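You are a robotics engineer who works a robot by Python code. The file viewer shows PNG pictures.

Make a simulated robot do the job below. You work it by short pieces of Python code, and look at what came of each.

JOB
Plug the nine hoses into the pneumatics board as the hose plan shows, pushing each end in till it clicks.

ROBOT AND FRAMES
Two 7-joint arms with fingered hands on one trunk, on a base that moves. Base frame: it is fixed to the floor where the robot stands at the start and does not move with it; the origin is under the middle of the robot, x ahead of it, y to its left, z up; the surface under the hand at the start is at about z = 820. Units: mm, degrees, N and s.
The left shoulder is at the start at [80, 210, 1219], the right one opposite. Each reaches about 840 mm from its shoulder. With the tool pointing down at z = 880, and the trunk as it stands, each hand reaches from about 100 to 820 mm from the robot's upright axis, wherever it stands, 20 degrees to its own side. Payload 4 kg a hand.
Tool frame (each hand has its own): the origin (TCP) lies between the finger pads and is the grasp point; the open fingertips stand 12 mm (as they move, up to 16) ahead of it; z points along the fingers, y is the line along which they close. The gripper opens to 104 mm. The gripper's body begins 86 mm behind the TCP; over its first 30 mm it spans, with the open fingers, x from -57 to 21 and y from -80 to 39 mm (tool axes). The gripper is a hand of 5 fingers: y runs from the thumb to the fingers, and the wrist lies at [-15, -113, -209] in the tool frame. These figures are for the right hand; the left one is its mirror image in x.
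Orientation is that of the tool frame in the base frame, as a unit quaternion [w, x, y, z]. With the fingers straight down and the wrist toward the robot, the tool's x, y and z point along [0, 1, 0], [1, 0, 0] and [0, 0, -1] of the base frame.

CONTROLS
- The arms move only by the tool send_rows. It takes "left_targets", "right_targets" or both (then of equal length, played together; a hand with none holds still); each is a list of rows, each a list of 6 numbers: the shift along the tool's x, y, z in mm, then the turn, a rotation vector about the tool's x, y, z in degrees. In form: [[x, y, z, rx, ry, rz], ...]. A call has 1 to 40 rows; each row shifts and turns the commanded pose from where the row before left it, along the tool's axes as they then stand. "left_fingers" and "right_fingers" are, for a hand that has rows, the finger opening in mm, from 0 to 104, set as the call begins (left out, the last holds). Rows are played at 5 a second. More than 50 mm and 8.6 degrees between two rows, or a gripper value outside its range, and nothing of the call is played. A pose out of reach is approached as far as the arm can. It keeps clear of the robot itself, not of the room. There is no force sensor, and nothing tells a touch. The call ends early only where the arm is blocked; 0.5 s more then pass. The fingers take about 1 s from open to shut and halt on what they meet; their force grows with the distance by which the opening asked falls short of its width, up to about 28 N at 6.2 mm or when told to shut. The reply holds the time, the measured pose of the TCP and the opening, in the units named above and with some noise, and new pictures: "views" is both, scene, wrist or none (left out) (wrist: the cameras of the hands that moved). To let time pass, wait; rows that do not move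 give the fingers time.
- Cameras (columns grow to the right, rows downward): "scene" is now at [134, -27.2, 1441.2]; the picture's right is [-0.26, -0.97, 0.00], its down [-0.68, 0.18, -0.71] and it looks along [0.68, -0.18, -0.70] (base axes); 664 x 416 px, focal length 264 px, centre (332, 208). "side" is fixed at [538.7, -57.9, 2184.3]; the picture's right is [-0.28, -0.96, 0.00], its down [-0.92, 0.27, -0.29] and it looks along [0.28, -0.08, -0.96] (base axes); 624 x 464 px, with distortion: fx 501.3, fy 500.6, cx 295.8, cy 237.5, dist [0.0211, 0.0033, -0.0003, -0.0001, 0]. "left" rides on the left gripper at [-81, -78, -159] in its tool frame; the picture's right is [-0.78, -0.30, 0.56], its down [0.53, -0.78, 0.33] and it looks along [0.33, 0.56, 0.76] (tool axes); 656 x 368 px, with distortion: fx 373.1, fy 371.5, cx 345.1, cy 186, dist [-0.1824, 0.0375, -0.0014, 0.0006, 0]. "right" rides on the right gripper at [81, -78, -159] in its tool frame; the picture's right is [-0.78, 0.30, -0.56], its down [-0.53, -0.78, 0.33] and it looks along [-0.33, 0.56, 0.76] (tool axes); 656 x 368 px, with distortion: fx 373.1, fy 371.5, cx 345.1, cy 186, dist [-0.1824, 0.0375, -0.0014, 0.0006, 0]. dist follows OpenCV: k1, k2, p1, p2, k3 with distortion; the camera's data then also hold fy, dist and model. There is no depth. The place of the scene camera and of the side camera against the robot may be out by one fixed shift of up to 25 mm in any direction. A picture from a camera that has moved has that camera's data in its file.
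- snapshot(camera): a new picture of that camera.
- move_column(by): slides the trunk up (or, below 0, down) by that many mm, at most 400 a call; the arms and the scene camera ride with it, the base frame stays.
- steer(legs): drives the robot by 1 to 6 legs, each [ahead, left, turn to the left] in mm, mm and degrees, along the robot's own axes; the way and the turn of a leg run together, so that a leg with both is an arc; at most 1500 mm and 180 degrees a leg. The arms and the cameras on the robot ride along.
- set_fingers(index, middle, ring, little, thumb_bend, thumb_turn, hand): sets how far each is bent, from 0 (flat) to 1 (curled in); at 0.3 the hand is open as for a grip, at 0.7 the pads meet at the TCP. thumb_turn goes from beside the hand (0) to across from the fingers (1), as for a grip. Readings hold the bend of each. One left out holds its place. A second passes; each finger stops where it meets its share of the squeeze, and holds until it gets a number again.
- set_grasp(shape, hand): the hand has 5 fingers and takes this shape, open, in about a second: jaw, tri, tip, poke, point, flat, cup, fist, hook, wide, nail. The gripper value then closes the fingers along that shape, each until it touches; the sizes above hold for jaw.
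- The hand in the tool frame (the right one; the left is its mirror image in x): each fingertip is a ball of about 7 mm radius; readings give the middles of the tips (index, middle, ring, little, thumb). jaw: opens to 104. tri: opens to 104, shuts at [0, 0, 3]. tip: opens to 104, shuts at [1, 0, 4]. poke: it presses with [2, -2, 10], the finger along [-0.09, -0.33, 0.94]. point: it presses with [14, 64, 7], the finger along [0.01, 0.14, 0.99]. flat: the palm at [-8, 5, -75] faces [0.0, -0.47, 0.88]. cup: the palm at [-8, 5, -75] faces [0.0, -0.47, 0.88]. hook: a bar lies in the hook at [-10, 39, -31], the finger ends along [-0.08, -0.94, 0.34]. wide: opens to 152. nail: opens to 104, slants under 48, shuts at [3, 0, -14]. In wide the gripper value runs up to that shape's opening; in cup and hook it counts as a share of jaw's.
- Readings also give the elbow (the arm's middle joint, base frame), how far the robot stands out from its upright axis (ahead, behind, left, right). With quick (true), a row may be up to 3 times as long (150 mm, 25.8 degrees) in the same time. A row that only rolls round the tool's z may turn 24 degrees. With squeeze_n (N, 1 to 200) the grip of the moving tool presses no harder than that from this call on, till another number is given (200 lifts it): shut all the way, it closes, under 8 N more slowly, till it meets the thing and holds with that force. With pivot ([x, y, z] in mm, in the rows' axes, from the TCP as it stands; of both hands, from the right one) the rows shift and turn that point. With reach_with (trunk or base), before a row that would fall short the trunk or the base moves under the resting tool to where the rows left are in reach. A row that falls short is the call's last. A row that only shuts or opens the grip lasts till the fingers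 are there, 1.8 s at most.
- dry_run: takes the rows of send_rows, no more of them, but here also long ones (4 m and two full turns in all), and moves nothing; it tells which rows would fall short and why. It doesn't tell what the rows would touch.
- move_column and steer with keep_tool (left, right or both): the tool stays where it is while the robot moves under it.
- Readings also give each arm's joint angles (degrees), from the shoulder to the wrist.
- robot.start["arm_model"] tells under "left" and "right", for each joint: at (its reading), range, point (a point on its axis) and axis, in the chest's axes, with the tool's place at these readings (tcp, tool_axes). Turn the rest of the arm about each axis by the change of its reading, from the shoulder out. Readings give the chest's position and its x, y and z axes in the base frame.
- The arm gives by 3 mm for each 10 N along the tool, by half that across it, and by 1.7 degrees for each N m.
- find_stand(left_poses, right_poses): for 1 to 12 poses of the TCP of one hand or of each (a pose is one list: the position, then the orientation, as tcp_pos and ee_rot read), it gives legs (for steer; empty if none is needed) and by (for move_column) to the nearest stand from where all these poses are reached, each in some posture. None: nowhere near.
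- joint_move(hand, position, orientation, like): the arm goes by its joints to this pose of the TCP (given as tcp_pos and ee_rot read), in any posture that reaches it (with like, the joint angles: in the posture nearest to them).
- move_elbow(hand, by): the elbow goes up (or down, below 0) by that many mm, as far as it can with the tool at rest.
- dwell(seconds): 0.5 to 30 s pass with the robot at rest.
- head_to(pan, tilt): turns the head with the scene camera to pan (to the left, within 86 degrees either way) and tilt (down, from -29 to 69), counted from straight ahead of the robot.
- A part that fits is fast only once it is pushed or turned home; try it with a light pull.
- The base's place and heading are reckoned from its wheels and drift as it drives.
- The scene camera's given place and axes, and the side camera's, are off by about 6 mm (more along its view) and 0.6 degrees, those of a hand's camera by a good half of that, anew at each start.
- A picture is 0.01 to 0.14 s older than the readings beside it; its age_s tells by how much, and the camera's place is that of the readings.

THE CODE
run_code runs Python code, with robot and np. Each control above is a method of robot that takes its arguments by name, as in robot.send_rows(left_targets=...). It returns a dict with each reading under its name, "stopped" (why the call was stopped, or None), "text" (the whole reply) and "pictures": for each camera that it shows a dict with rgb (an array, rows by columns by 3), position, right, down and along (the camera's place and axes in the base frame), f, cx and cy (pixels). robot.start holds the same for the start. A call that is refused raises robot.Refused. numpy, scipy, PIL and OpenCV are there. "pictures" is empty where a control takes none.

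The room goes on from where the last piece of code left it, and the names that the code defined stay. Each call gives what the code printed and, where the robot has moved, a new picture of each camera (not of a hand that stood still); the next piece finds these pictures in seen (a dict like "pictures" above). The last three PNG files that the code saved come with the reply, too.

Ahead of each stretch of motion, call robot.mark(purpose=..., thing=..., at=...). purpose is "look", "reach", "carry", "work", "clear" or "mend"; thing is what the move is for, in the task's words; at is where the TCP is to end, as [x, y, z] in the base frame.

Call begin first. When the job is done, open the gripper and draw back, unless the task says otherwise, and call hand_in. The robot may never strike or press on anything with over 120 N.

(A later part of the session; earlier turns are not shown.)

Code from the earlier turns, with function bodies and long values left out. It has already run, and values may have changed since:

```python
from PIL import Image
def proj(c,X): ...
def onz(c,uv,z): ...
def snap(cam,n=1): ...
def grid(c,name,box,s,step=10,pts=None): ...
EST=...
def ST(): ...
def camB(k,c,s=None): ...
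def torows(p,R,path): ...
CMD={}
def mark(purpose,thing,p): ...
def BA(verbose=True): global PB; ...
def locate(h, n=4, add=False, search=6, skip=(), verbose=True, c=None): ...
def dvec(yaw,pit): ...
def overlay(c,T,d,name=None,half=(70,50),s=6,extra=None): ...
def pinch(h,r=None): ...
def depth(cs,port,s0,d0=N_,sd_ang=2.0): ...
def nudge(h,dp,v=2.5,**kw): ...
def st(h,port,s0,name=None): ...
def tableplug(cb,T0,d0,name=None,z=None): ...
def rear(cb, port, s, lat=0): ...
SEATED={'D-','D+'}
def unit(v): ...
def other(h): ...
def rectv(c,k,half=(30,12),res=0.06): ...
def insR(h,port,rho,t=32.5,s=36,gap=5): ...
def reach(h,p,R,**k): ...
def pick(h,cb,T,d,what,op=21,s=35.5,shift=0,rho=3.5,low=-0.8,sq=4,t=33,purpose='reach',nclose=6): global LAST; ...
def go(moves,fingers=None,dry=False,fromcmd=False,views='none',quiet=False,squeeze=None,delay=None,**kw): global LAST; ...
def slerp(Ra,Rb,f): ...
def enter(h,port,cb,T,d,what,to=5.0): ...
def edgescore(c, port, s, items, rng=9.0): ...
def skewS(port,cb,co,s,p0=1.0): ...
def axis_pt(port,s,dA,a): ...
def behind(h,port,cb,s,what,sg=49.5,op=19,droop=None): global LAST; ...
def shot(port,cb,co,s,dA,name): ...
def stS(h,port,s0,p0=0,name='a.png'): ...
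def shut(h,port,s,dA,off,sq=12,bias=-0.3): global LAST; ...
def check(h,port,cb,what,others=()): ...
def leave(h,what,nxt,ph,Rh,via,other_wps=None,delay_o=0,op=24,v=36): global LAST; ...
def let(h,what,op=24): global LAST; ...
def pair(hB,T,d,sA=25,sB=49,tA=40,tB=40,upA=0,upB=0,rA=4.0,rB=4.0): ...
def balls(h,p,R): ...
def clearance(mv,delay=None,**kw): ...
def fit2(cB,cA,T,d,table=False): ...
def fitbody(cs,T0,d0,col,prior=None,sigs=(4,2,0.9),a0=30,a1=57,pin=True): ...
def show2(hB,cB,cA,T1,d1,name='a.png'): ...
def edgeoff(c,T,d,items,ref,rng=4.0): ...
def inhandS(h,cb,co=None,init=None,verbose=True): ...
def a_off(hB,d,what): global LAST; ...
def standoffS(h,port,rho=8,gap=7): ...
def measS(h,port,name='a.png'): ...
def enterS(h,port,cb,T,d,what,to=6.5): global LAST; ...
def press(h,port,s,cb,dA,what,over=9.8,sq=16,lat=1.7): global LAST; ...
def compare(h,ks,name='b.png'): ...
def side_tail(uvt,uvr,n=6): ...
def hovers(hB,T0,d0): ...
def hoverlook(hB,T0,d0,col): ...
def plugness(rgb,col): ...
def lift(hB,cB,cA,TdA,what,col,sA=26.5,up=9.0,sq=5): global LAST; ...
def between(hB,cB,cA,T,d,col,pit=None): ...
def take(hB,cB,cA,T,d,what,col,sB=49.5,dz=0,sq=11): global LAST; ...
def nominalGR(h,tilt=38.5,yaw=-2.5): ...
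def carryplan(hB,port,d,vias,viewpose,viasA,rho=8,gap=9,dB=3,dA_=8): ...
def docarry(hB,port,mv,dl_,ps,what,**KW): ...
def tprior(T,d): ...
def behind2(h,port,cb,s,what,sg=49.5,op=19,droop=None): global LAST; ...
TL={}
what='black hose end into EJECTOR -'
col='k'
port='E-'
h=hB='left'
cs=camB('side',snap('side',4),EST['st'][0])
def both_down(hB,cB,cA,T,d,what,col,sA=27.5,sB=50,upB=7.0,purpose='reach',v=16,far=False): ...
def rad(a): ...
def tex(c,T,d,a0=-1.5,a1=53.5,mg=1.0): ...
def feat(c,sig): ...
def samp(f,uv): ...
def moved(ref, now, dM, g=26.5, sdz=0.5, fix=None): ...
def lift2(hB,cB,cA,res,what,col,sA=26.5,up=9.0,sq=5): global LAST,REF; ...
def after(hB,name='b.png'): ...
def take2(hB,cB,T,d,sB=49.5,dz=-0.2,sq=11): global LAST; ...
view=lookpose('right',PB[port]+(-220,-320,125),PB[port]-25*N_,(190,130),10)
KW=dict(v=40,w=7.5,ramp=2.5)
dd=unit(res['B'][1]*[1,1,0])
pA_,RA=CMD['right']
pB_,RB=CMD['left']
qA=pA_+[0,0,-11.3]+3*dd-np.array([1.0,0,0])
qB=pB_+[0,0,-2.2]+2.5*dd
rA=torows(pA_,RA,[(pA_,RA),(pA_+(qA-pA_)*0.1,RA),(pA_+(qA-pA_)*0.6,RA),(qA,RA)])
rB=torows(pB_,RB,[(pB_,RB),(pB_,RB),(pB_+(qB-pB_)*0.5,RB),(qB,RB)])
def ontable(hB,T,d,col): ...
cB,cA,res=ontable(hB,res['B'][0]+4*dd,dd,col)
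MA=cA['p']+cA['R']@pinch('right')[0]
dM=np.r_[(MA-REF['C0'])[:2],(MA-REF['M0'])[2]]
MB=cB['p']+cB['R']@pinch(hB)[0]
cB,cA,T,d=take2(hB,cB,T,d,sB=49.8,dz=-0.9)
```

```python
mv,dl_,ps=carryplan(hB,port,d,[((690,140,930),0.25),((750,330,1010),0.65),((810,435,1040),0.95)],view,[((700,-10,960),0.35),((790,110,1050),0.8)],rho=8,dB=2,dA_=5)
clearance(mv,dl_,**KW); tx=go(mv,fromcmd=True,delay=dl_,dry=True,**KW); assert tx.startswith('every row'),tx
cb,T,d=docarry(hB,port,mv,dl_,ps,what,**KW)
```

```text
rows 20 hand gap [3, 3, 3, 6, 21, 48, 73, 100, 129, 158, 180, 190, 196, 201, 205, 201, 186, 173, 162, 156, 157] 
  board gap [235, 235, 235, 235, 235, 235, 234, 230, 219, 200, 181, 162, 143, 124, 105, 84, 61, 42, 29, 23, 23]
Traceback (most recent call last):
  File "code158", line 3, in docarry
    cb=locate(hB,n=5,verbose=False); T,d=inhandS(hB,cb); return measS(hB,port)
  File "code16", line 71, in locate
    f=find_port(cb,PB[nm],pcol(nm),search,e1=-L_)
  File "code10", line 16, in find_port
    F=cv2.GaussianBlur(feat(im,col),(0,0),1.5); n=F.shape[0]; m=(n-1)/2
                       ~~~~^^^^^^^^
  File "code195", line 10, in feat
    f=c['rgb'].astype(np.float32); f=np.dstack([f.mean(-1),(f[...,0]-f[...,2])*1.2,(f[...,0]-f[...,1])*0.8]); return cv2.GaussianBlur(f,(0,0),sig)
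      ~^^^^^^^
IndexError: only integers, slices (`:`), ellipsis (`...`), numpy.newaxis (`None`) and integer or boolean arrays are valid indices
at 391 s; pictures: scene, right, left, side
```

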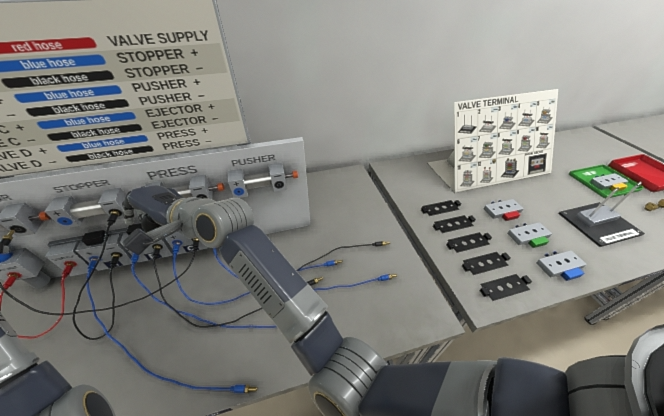

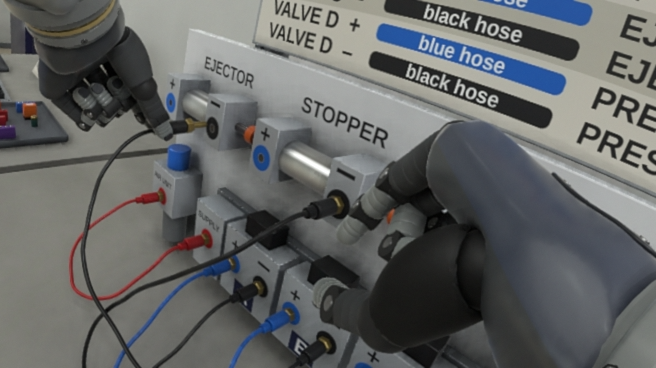

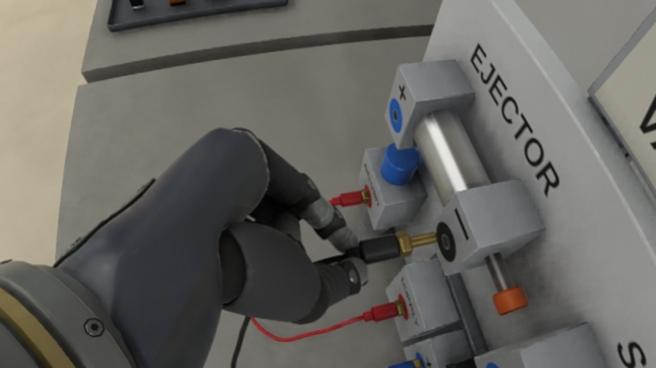

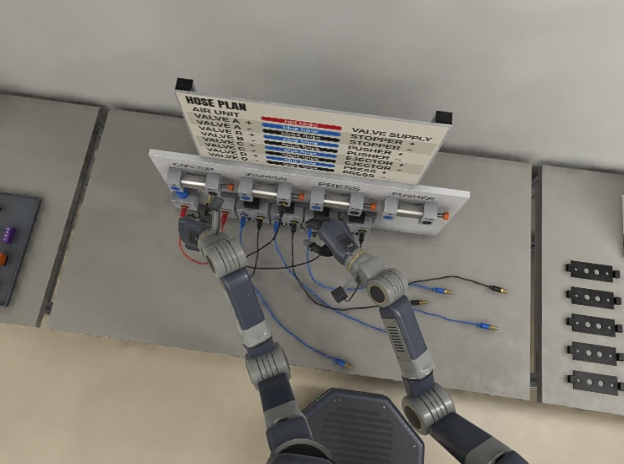

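```python
import linecache, ast
feat2=feat
defs={}
for i in range(1,260):
    L_src=''.join(linecache.getlines('code%d'%i))
    if not L_src: continue
    try: tr=ast.parse(L_src)
    except Exception as e: continue
    for nd in tr.body:
        if isinstance(nd,ast.FunctionDef): defs.setdefault(nd.name,[]).append((i,ast.get_source_segment(L_src,nd)))
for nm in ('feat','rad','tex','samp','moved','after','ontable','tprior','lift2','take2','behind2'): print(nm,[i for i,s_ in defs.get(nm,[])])
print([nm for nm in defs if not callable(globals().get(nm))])
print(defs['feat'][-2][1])
```

```text
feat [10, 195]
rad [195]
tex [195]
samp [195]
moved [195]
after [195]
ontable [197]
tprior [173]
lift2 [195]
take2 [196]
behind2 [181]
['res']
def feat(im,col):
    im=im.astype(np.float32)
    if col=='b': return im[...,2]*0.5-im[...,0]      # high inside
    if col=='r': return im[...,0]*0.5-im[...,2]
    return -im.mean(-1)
at 391 s; pictures: none, as the robot has not moved
```

```python
exec(defs['feat'][0][1])
exec(defs['moved'][-1][1].replace('feat(','feat2('))
cb=locate(hB,n=5); co=locate('right',n=5); T,d=inhandS(hB,cb); cb,T,d=measS(hB,port)
```

```text
left ports ['E+', 'E-', 'SUP', 'AIR'] corr [ 1.3  -1.46  0.73  0.01  0.05  0.04] rms 0.61
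right ports ['E+', 'E-', 'S+', 'S-', 'A-', 'B+', 'B-', 'SUP', 'AIR'] corr [-0.7  -0.94  2.26 -0.02  0.11 -0.06] rms 0.66
  inhand tip [-40.67  -3.22  29.69] tilt 33.6 yaw -5.0 s 47.7 e -0.15 y -0.86 w 20.0 [0.0] [10.1] {'rms': 0.065, 'nuis': array([ 0.02, -0.03])}
  inhand tip [-40.12  -2.55  31.29] tilt 34.0 yaw -4.9 s 48.1 e 1.12 y -0.22 w 20.0 [0.0, 0.1, -0.0, -0.1, -0.0, -0.1] [10.5, 7.3, 8.8] {'rms': 0.066, 'nuis': array([-0.  ,  0.07])}
stereo [-6.93  3.12  4.23] [-1.9  4.9] ['E+', 'E-', 'SUP', 'AIR'] t 391.1
at 391 s; pictures: a.png
```

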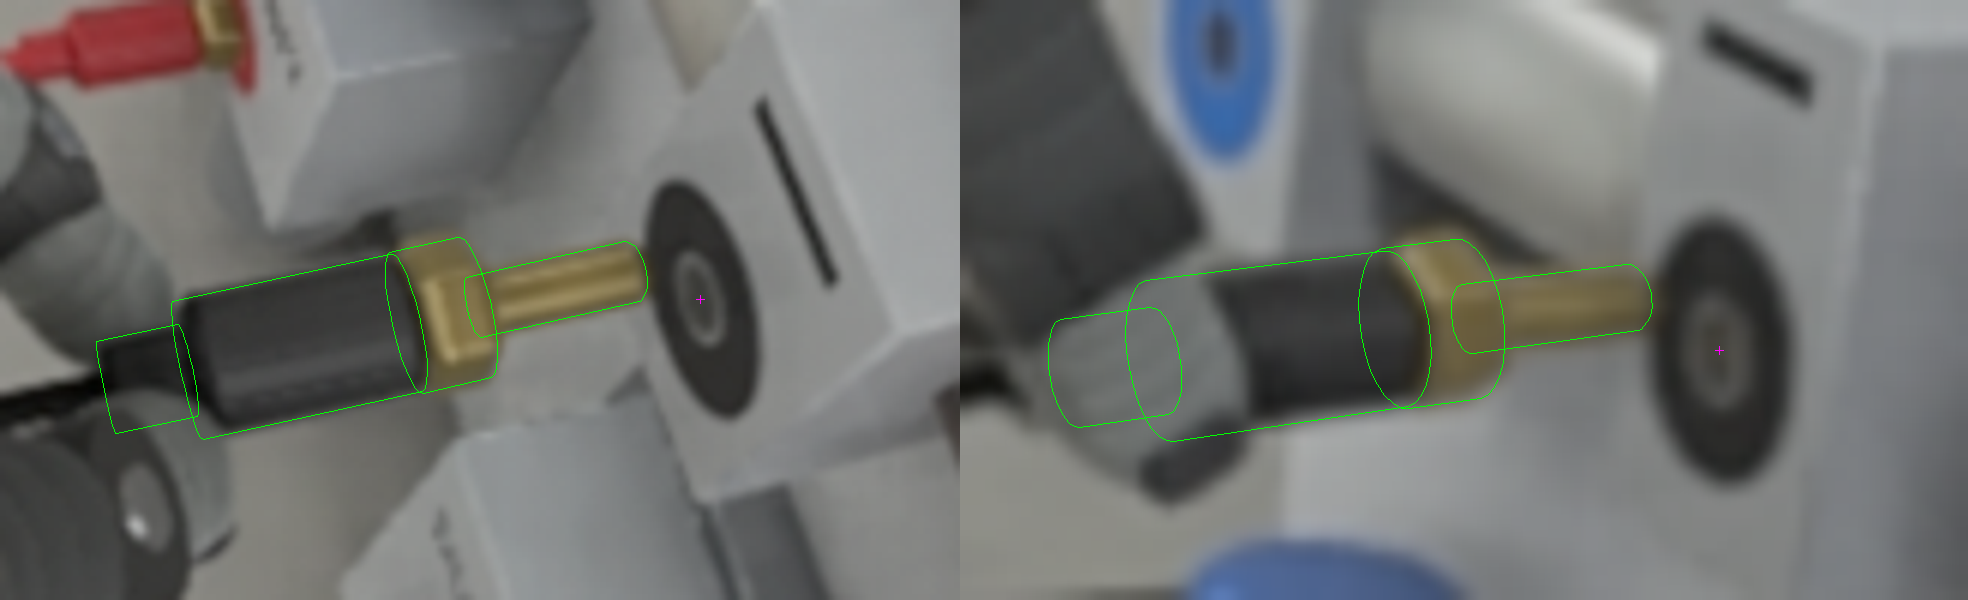

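```python
locate('left',n=6,add=True,skip=tuple(SEATED)); locate('right',n=6,add=True,skip=tuple(SEATED)); BA(verbose=False); print(EST['st'][3])
cb,T,d=measS(hB,port)
s,cb,dA=enterS(h,port,cb,T,d,what)
```

```text
left ports ['E+', 'E-'] corr [ 1.11 -1.23  0.85  0.06  0.1   0.01] rms 0.65
right ports ['E+', 'E-', 'S+'] corr [-0.93 -1.12  1.32 -0.07  0.19 -0.06] rms 0.83
[ 994.39 -131.5   -24.85]
  inhand tip [-40.19  -2.57  31.44] tilt 34.0 yaw -4.9 s 48.2 e 1.17 y -0.21 w 20.0 [0.0, 0.1, -0.0, -0.1, -0.0, -0.0] [10.0, 7.4, 9.0] {'rms': 0.065, 'nuis': array([-0.01,  0.05])}
stereo [-6.92  3.14  4.22] [-2.   4.9] ['E+', 'E-', 'SUP', 'AIR'] t 391.1
  inhand tip [-40.3   -2.75  31.15] tilt 33.9 yaw -5.1 s 48.2 e 0.96 y -0.27 w 20.0 [0.0, 0.1, 0.0, -0.1, -0.1, -0.0] [14.7, 10.3, 6.2] {'rms': 0.07, 'nuis': array([0.05, 0.04])}
stereo [-4.29 -0.09 -0.04] [0.1 0.1] ['E+', 'E-', 'SUP'] t 392.2
depth 4.55 relief l (2.1, 7.3) lag [-0.95  1.14  0.47] rot [0.16 0.05 0.2 ] pinch [-43.09   1.62   0.68] idx [-1.3, 11.8, 4.1] th [0.8, -8.0, 3.8] t 393.6
skewS [-1.9 -0.4] [(np.float64(1.5), 17.2), (np.float64(0.85), 8.5)]
  grip s 47.6 off axis [0.14 0.33] gap 19.9
at 394 s; pictures: scene, left, side, b.png, a.png
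```

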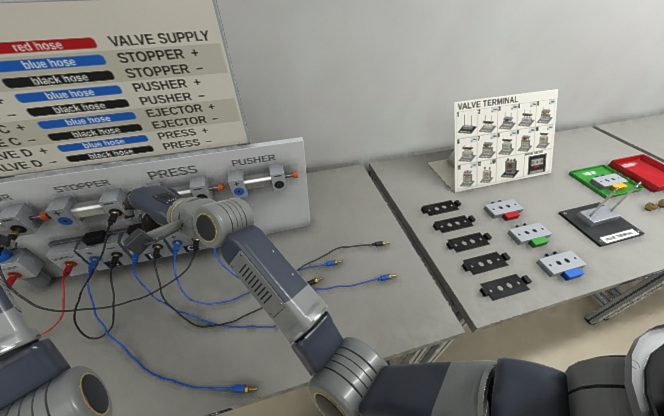

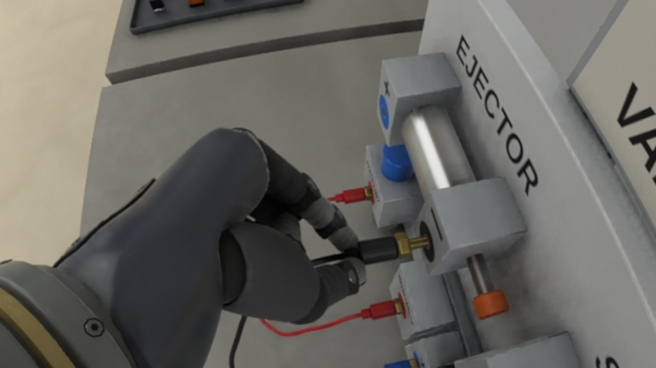

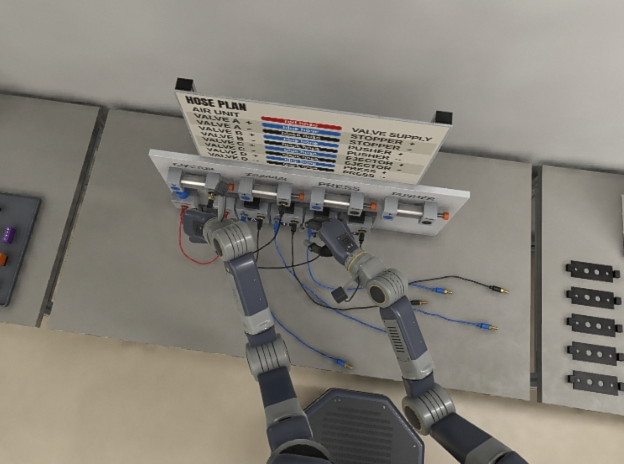

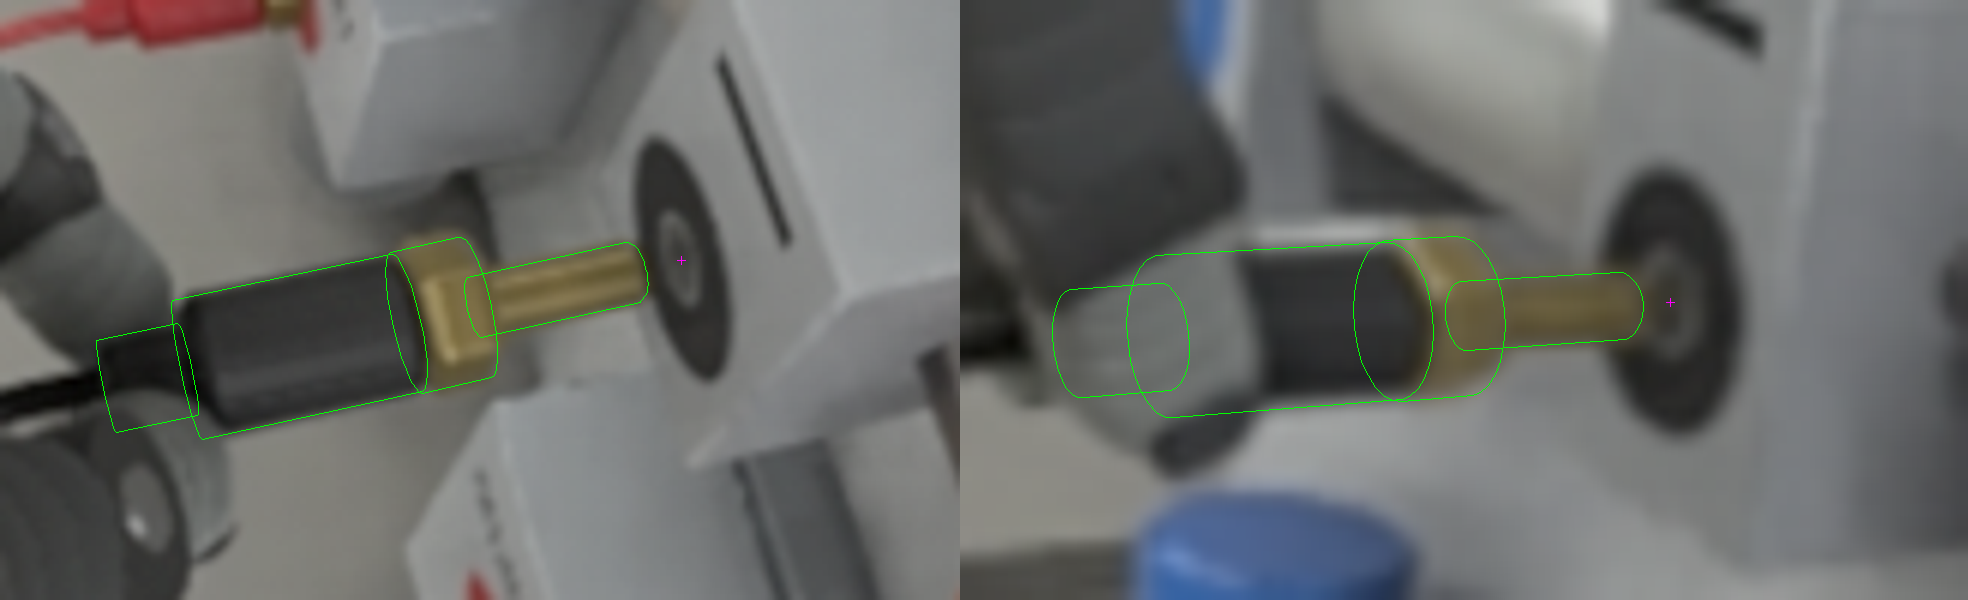

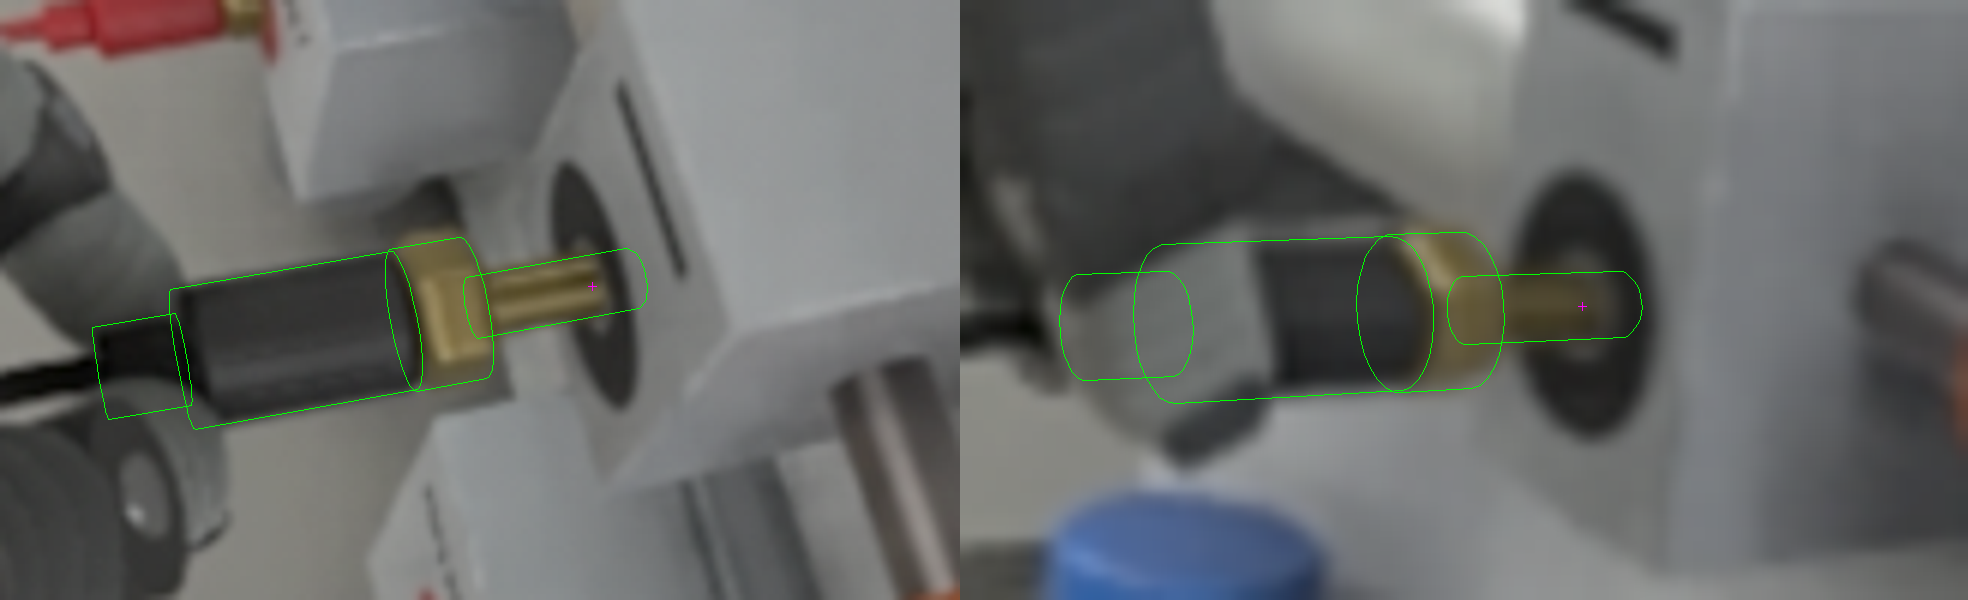

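```python
s,cb,dA=press(h,port,s,cb,dA,what)
```

```text
depth 10.42 relief l (0.65, 11.1) lag [-13.17   4.83   0.04] rot [-0.14  0.84  0.94] pinch [-36.12   2.88   0.25] idx [-2.0, 11.3, 4.1] th [3.9, -5.7, 2.0] t 395.7
skewS [-4.2  1. ] [(np.float64(2.7), 17.0), (np.float64(0.4), 10.0)]
  grip s 46.5 off axis [-0.1   0.98] gap 18.1
  rear [12.0, 12.5]
at 396 s; pictures: scene, left, side, a.png
```

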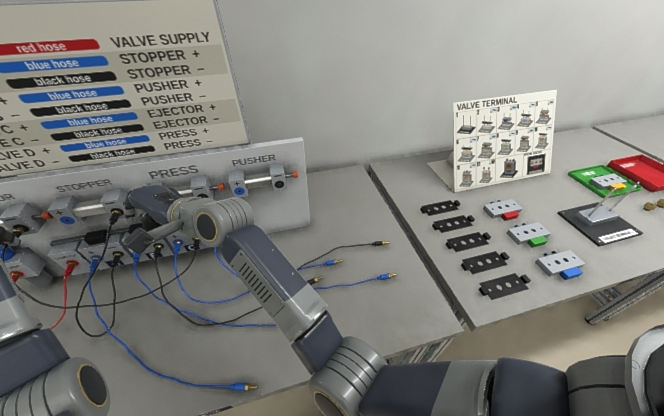

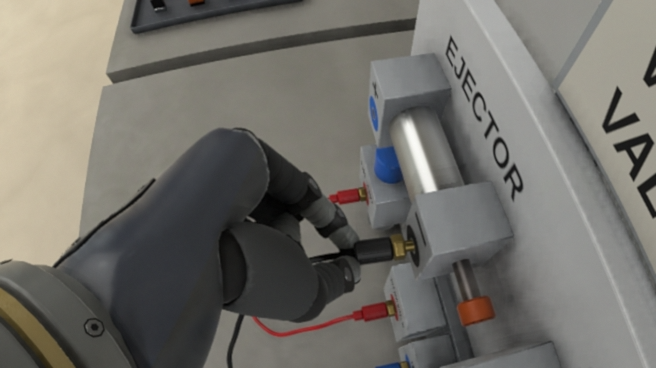

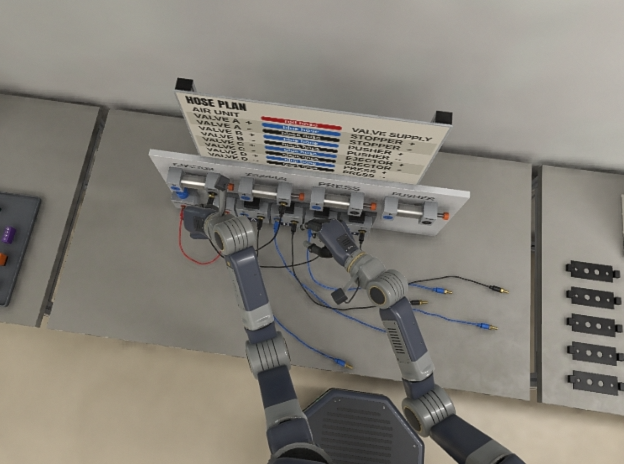

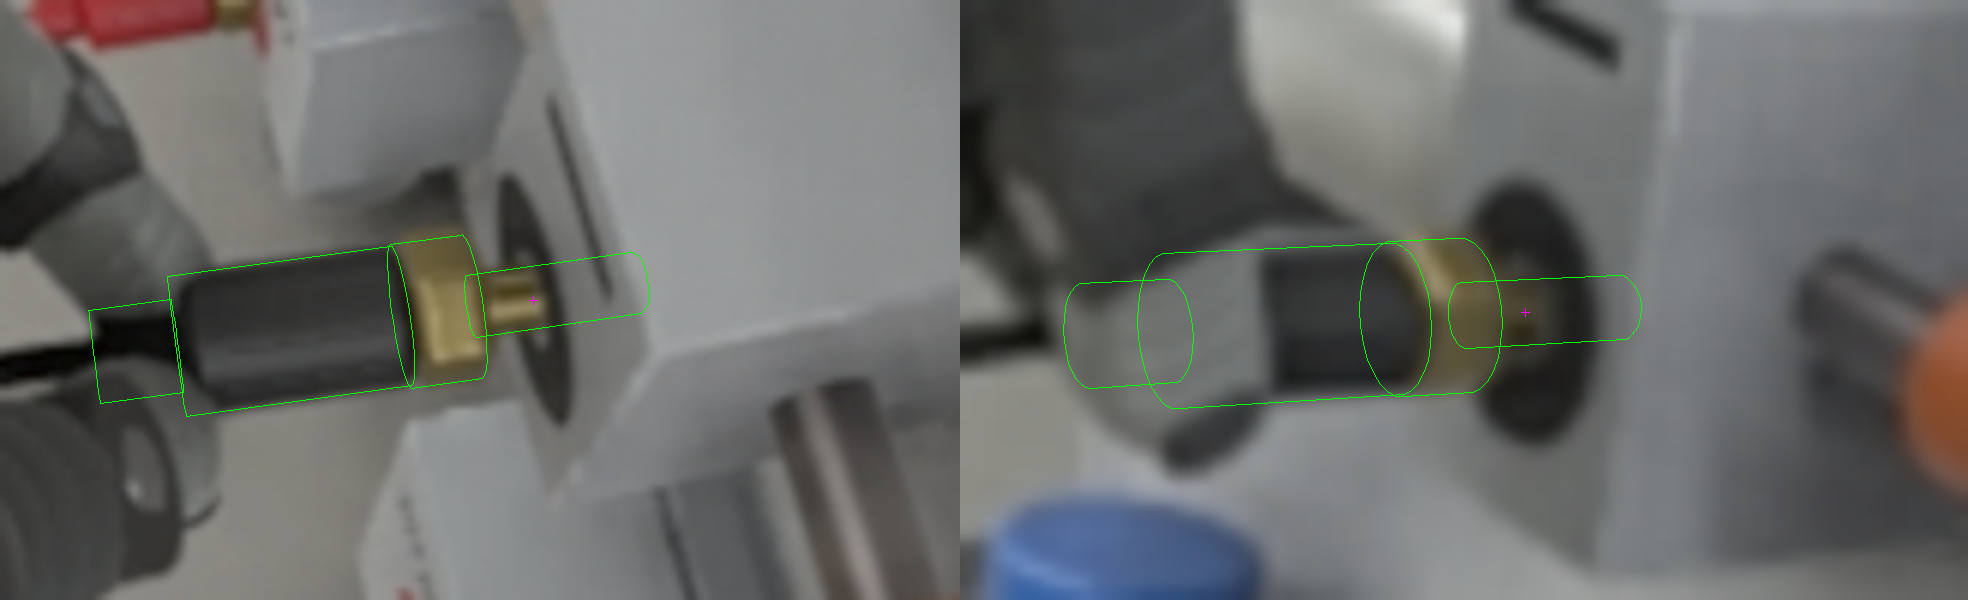

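```python
nudge(h,[0,-3.0,-0.3],v=1.5,quiet=True); s,cb,dA=stS(h,port,12.5); print(rear(cb,port,s+0.3))
```

```text
depth 15.68 relief l (1.4, 5.8) lag [-8.85  5.85  0.46] rot [0.   0.56 0.93] pinch [-31.2    1.54   0.49] idx [-2.0, 11.3, 4.1] th [2.6, -4.6, 2.4] t 396.7
skewS [-2.1  0.7] [(np.float64(1.2), 15.0), (np.float64(0.1), 11.7)]
  grip s 46.9 off axis [0.17 0.92] gap 16.6
[15.6, 16.4]
at 397 s; pictures: scene, left, side, a.png
```

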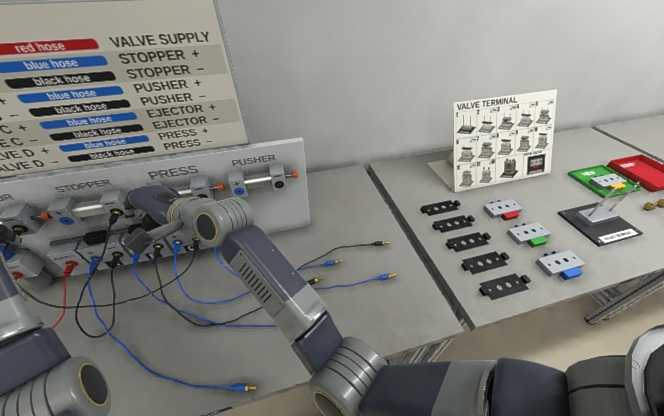

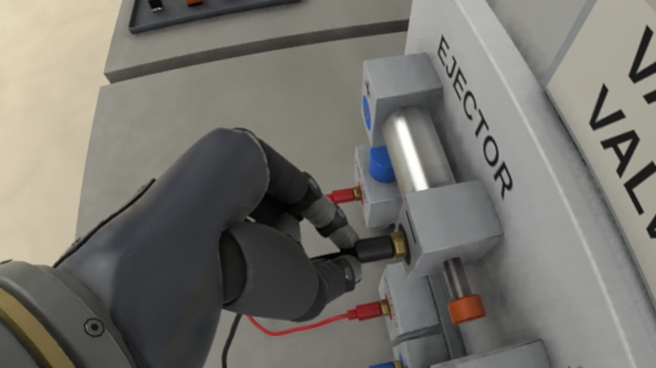

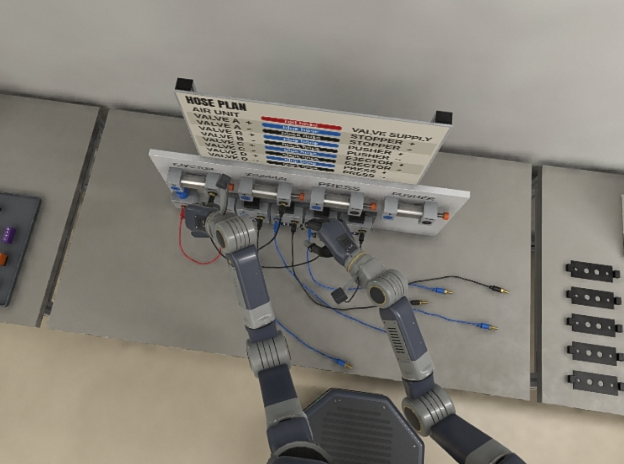

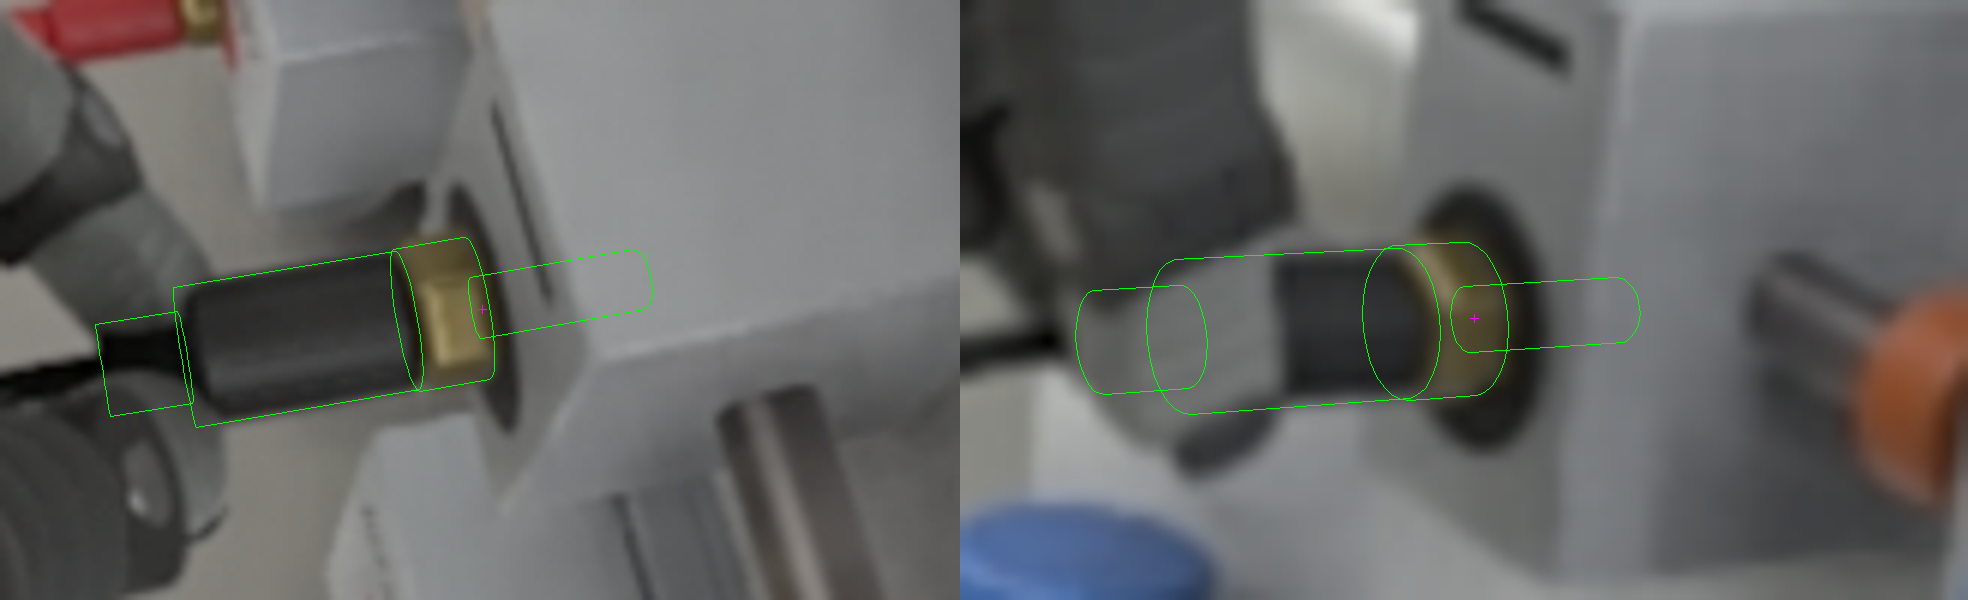

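```python
def check(h,port,cb,what,others=(),kl=0.8):
    lag=cb['p']-CMD[h][0]; dp=lag*[1,kl,0.5]+[-5.5,0,0]
    mark('work','light pull on '+what,CMD[h][0]+dp)
    nudge(h,dp,v=5,quiet=True); s,cb=st(h,port,15.5); cb=locate(h,n=8,verbose=False); ks=[port]+list(others); out={}
    for k in ks:
        s_,d_,a_=depth([cb],k,15.5,sd_ang=0.3); out[k]=s_; print('  ',k,round(s_,2),rear(cb,k,15.8))
    Image.fromarray(np.vstack([rectv(cb,k) for k in ks])).save('b.png')
    return out[port],cb
s,cb=check(h,port,cb,what,['SUP'])
```

```text
depth 15.55 relief l (0.7, 4.6) lag [ 2.78  0.03 -0.56] rot [ 0.11  0.05 -0.11] pinch [-32.54  -0.31   0.88] idx [-2.7, 10.6, 3.9] th [0.1, -5.8, 2.2] t 397.9
   E- 15.55 [14.0, 16.2]
   SUP 15.15 [14.9, 15.9]
at 398 s; pictures: scene, left, side, b.png
```

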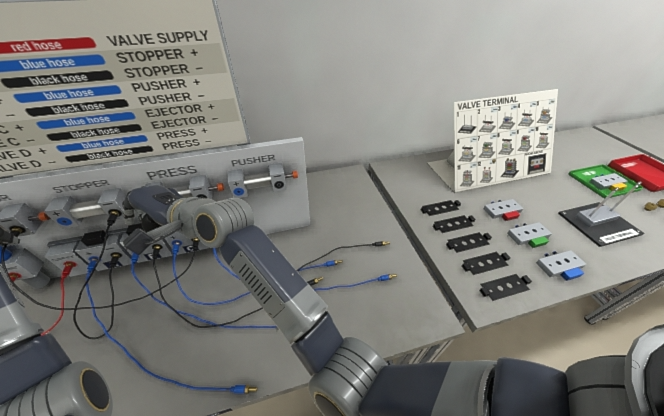

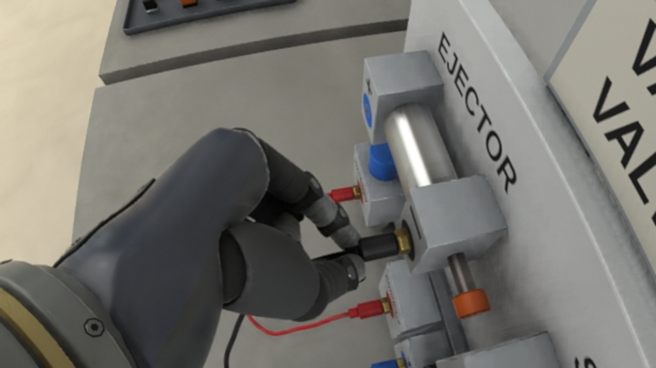

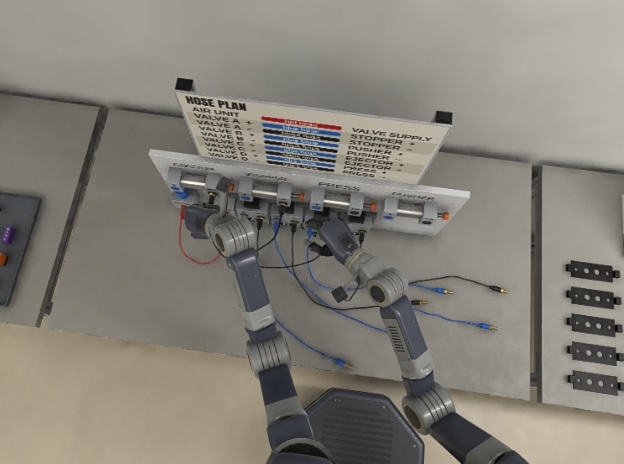

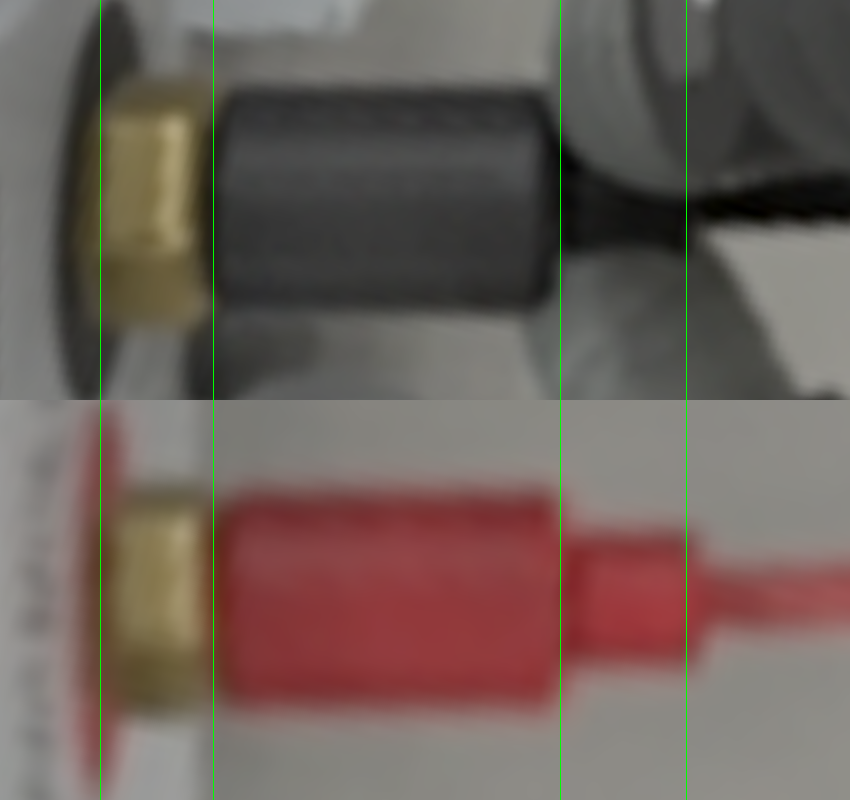

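```python
def sideview(box,s=14,name='a.png',pts=None):
    global cs
    cs=camB('side',snap('side',8),EST['st'][0]); grid(cs,name,box,s,step=5,pts=pts)
def tail(a,b):
    A_,B_=onz(cs,a,827.7),onz(cs,b,827.7); d_=unit(A_-B_); print(A_,np.degrees(np.arctan2(d_[1],d_[0])).round(1),np.linalg.norm(A_-B_).round(1)); return A_,d_
sideview((300,335,400,390),pts=[proj(cs,TL['S+'][0])[0],proj(cs,TL['S+'][0]-51.2*TL['S+'][1])[0]])
sc=camB('scene',snap('scene',8),ST()); T,d,i_=tableplug(sc,*TL['S+']); print(T,np.degrees(np.arctan2(d[1],d[0])),i_); overlay(sc,T,d,'b.png',half=(40,25),s=12)
```

```text
[597.59  42.99 827.7 ] -105.97305965917586 {'rms': 0.105, 'nuis': array([-0.46, -0.09])}
at 398 s; pictures: a.png, b.png
```

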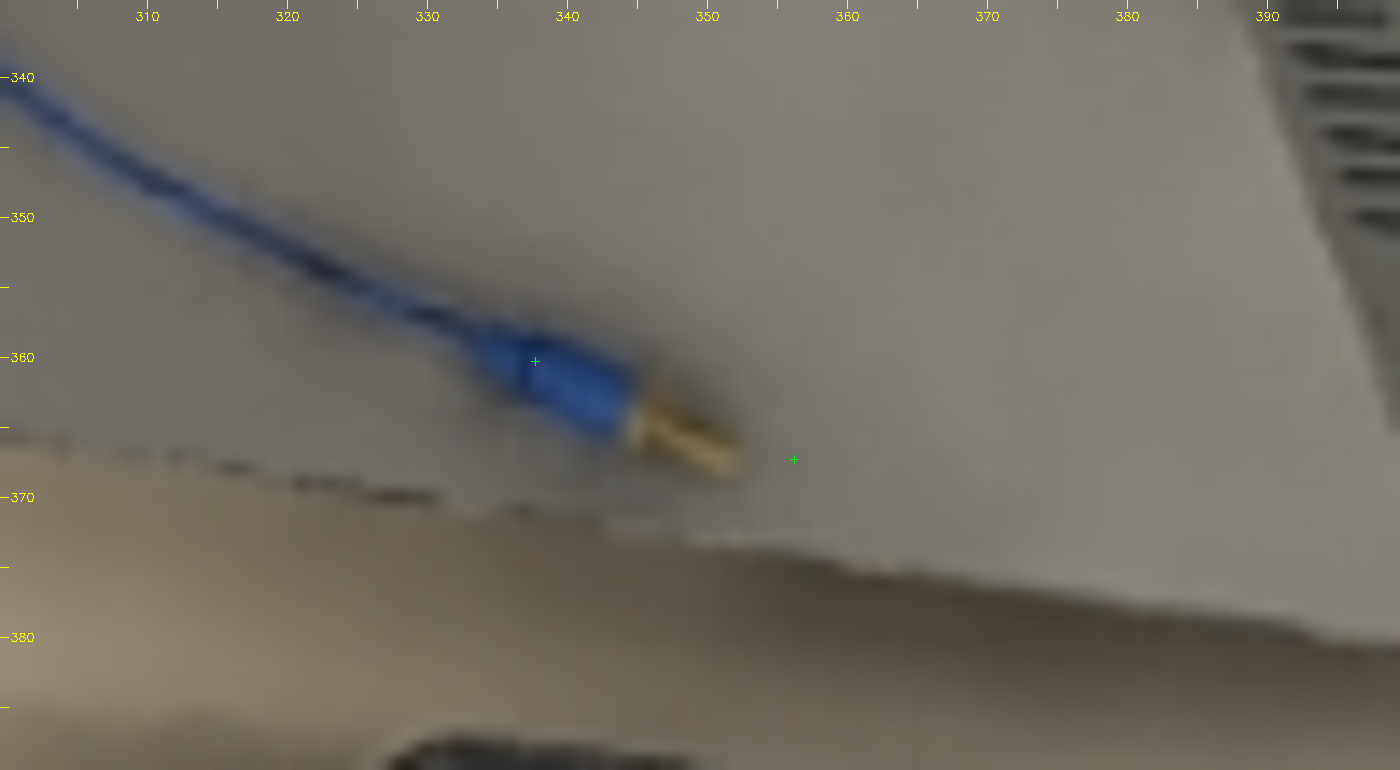

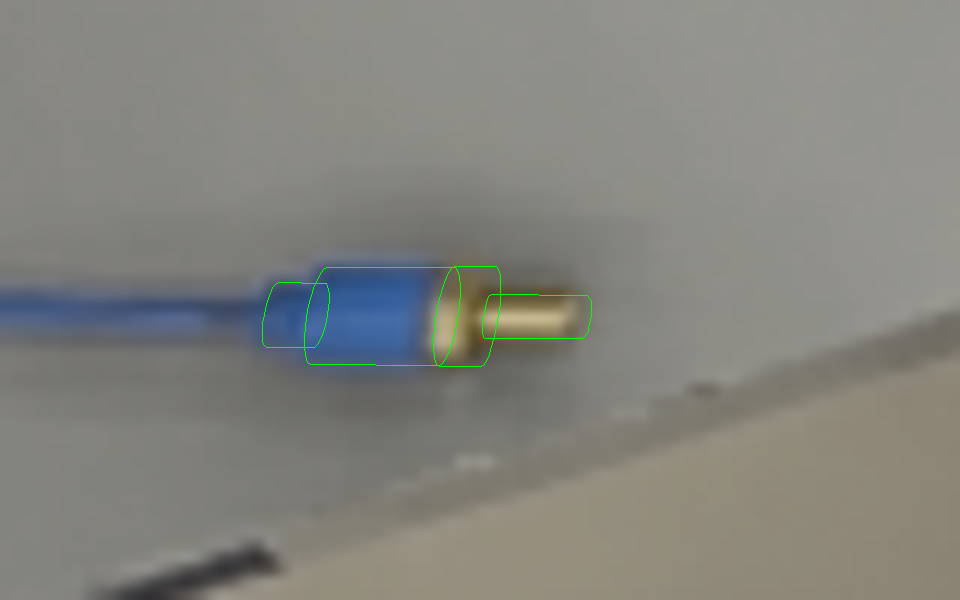

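```python
T0,d0=tail((352.4,367.4),(333.9,359.3)); d0=dvec(-105,0)
hB='left'; (hA_,RA),(hB_,RB)=hovers(hB,T0,d0); hA_=hA_+[0,0,-8]; hB_=hB_+[0,0,-4]
(pA,_),(pB,_)=pair(hB,T0,d0,sA=27.5,sB=50,upA=-0.3,upB=7)
print(hA_,hB_,reach('right',hA_,RA),reach('left',hB_,RB),reach('right',pA,RA),reach('left',pB,RB))
sv={k:CMD[k] for k in CMD}
p,R=CMD['left']; CMD['left']=(p+[-20,0,34],R); pR,RR_=CMD['right']
mv={'right':[(np.array([770,130,1035.]),slerp(RR_,RA,0.3)),(np.array([660,55,930.]),slerp(RR_,RA,0.8)),(hA_+[8,-10,20],RA),(hA_,RA)],
    'left':[(np.array([780,400,1065.]),slerp(R,RB,0.25)),(np.array([680,230,960.]),slerp(R,RB,0.75)),(hB_+[12,28,20],RB),(hB_,RB)]}
clearance(mv,{'left':0,'right':0},v=38,w=7.5)
for k in sv: CMD[k]=sv[k]
for hh in mv: print(hh,[reach(hh,*w) for w in mv[hh]])
```

```text
[598.07  44.83 827.7 ] -105.0 52.3
[595.51  55.7  868.04] [604.23 103.71 870.79] 32 19 41 24
rows 18 hand gap [165, 169, 179, 195, 214, 226, 228, 226, 225, 222, 217, 207, 189, 159, 125, 91, 57, 35, 25] 
  board gap [23, 32, 51, 80, 109, 136, 163, 171, 179, 188, 197, 207, 218, 231, 246, 261, 271, 278, 282]
right [45, 29, 29, 32]
left [11, 9, 8, 19]
at 398 s; pictures: none, as the robot has not moved
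```

```python
port='E-'; let('left',what,op=21)
p,R=CMD['left']
mv['left']=[(np.array([800,400,1055.]),slerp(R,RB,0.15)),(np.array([700,235,945.]),slerp(R,RB,0.65)),(hB_+[22,30,14],slerp(R,RB,0.97)),(hB_,RB)]
print([reach('left',*w) for w in mv['left']])
kw=dict(fromcmd=True,v=38,w=7.5); clearance(mv,v=38,w=7.5)
tx=go(mv,dry=True,**kw); assert tx.startswith('every row'),tx
what='blue hose end into STOPPER +'; col='b'; port='S+'; h=hB='left'
mark('reach',what,hB_)
go(mv,quiet=True,fingers={'left':21,'right':21},**kw)
cB,cA,T,d=hoverlook(hB,T0,d0,col)
```

```text
[13, 17, 11, 19]
rows 18 hand gap [165, 167, 170, 177, 187, 195, 202, 202, 201, 198, 192, 182, 165, 138, 111, 86, 56, 35, 25] 
  board gap [23, 32, 51, 80, 109, 136, 158, 166, 174, 183, 192, 202, 214, 227, 240, 255, 267, 276, 282]
[597.41  46.29 827.7 ] -107.0 {'rms': 0.084, 'nuis': array([-0.41, -0.07])} [] []
at 404 s; pictures: scene, right, left, side, a.png
```

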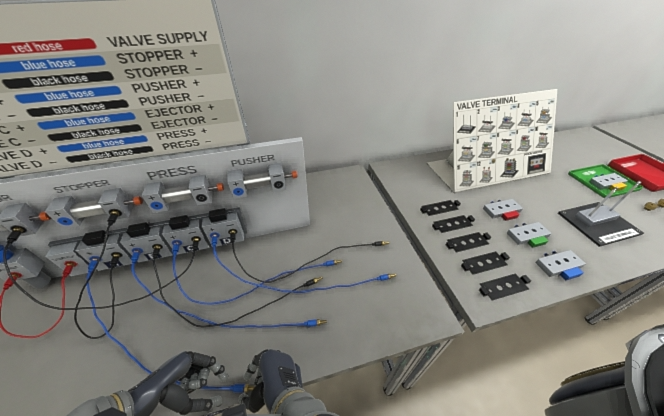

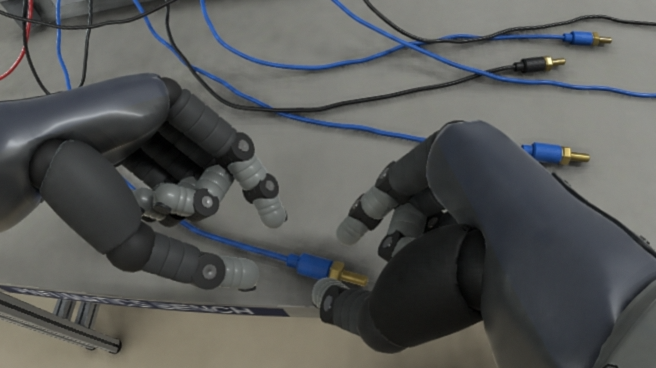

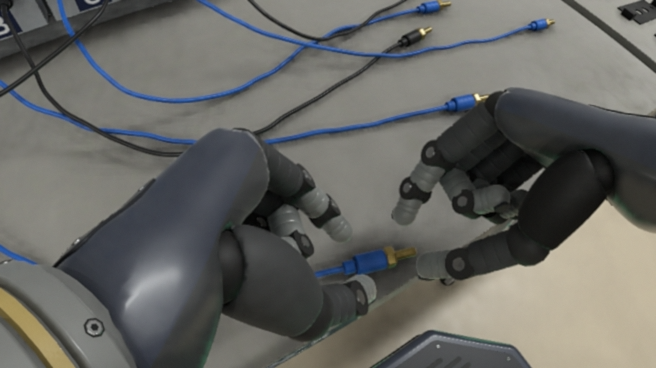

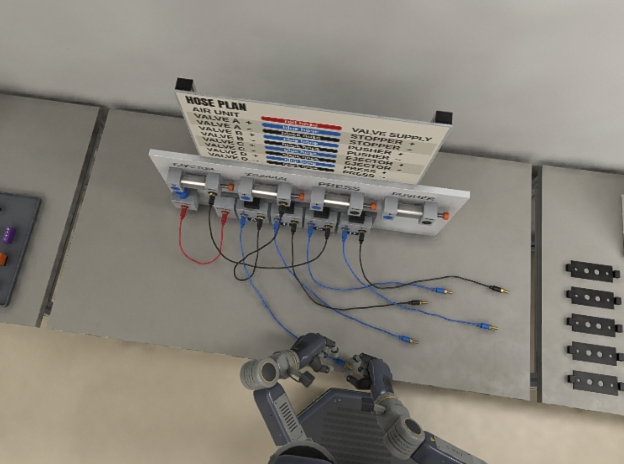

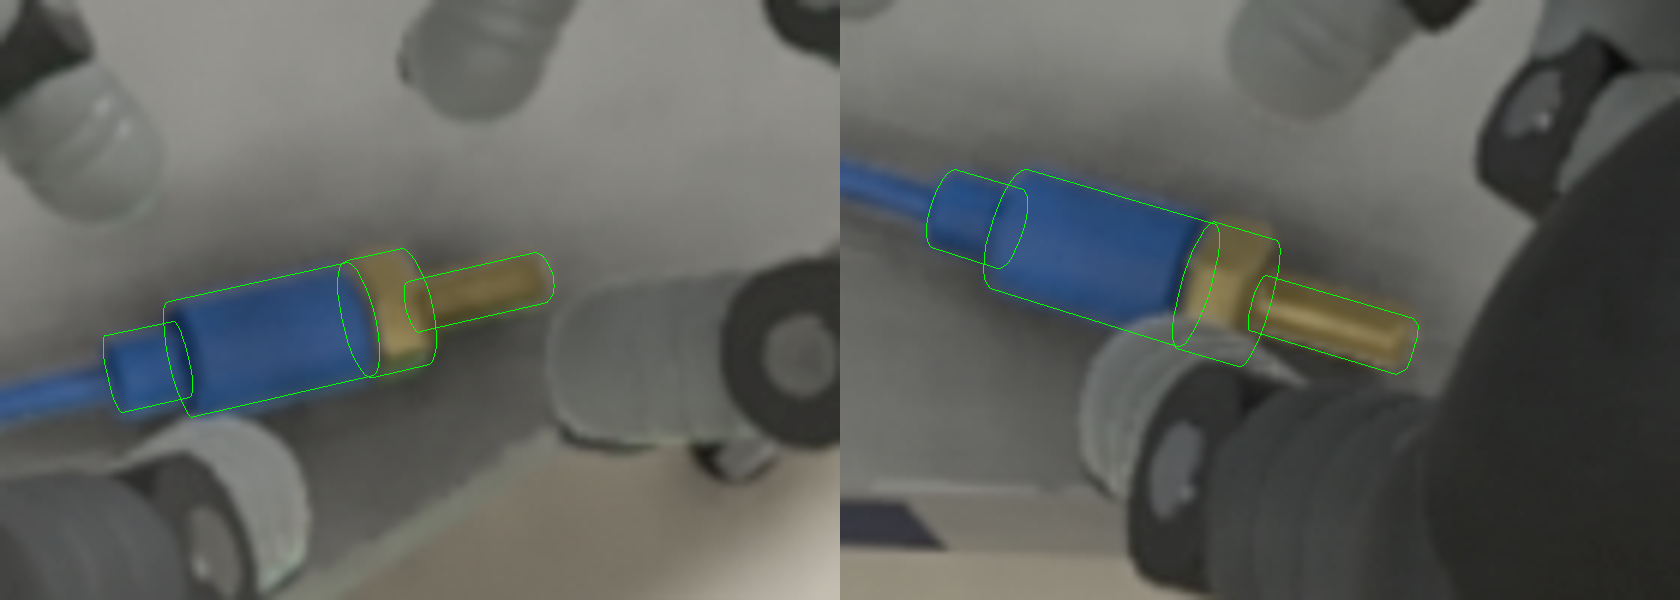

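```python
cB,cA,res=both_down(hB,cB,cA,T,dvec(-106.3,0),what,col)
```

```text
body fit [-0.66 -0.13  0.04] {'rms': 0.069, 'nuis': array([0.36])}
A [597.31  45.23 827.7 ] -106.4 {'rms': 0.228, 'nuis': array([ 0.3 , -1.25])} s 29.1 off [-0.27  0.08  1.75] lag [0.21 0.09 2.19] []
B [597.21  46.52 827.7 ] -106.1 {'rms': 0.082, 'nuis': array([-0.11, -0.15])} s 50.4 off [-2.61  0.74  6.36] lag [-2.59  1.34 -0.02] []
at 406 s; pictures: scene, right, left, side, a.png
```

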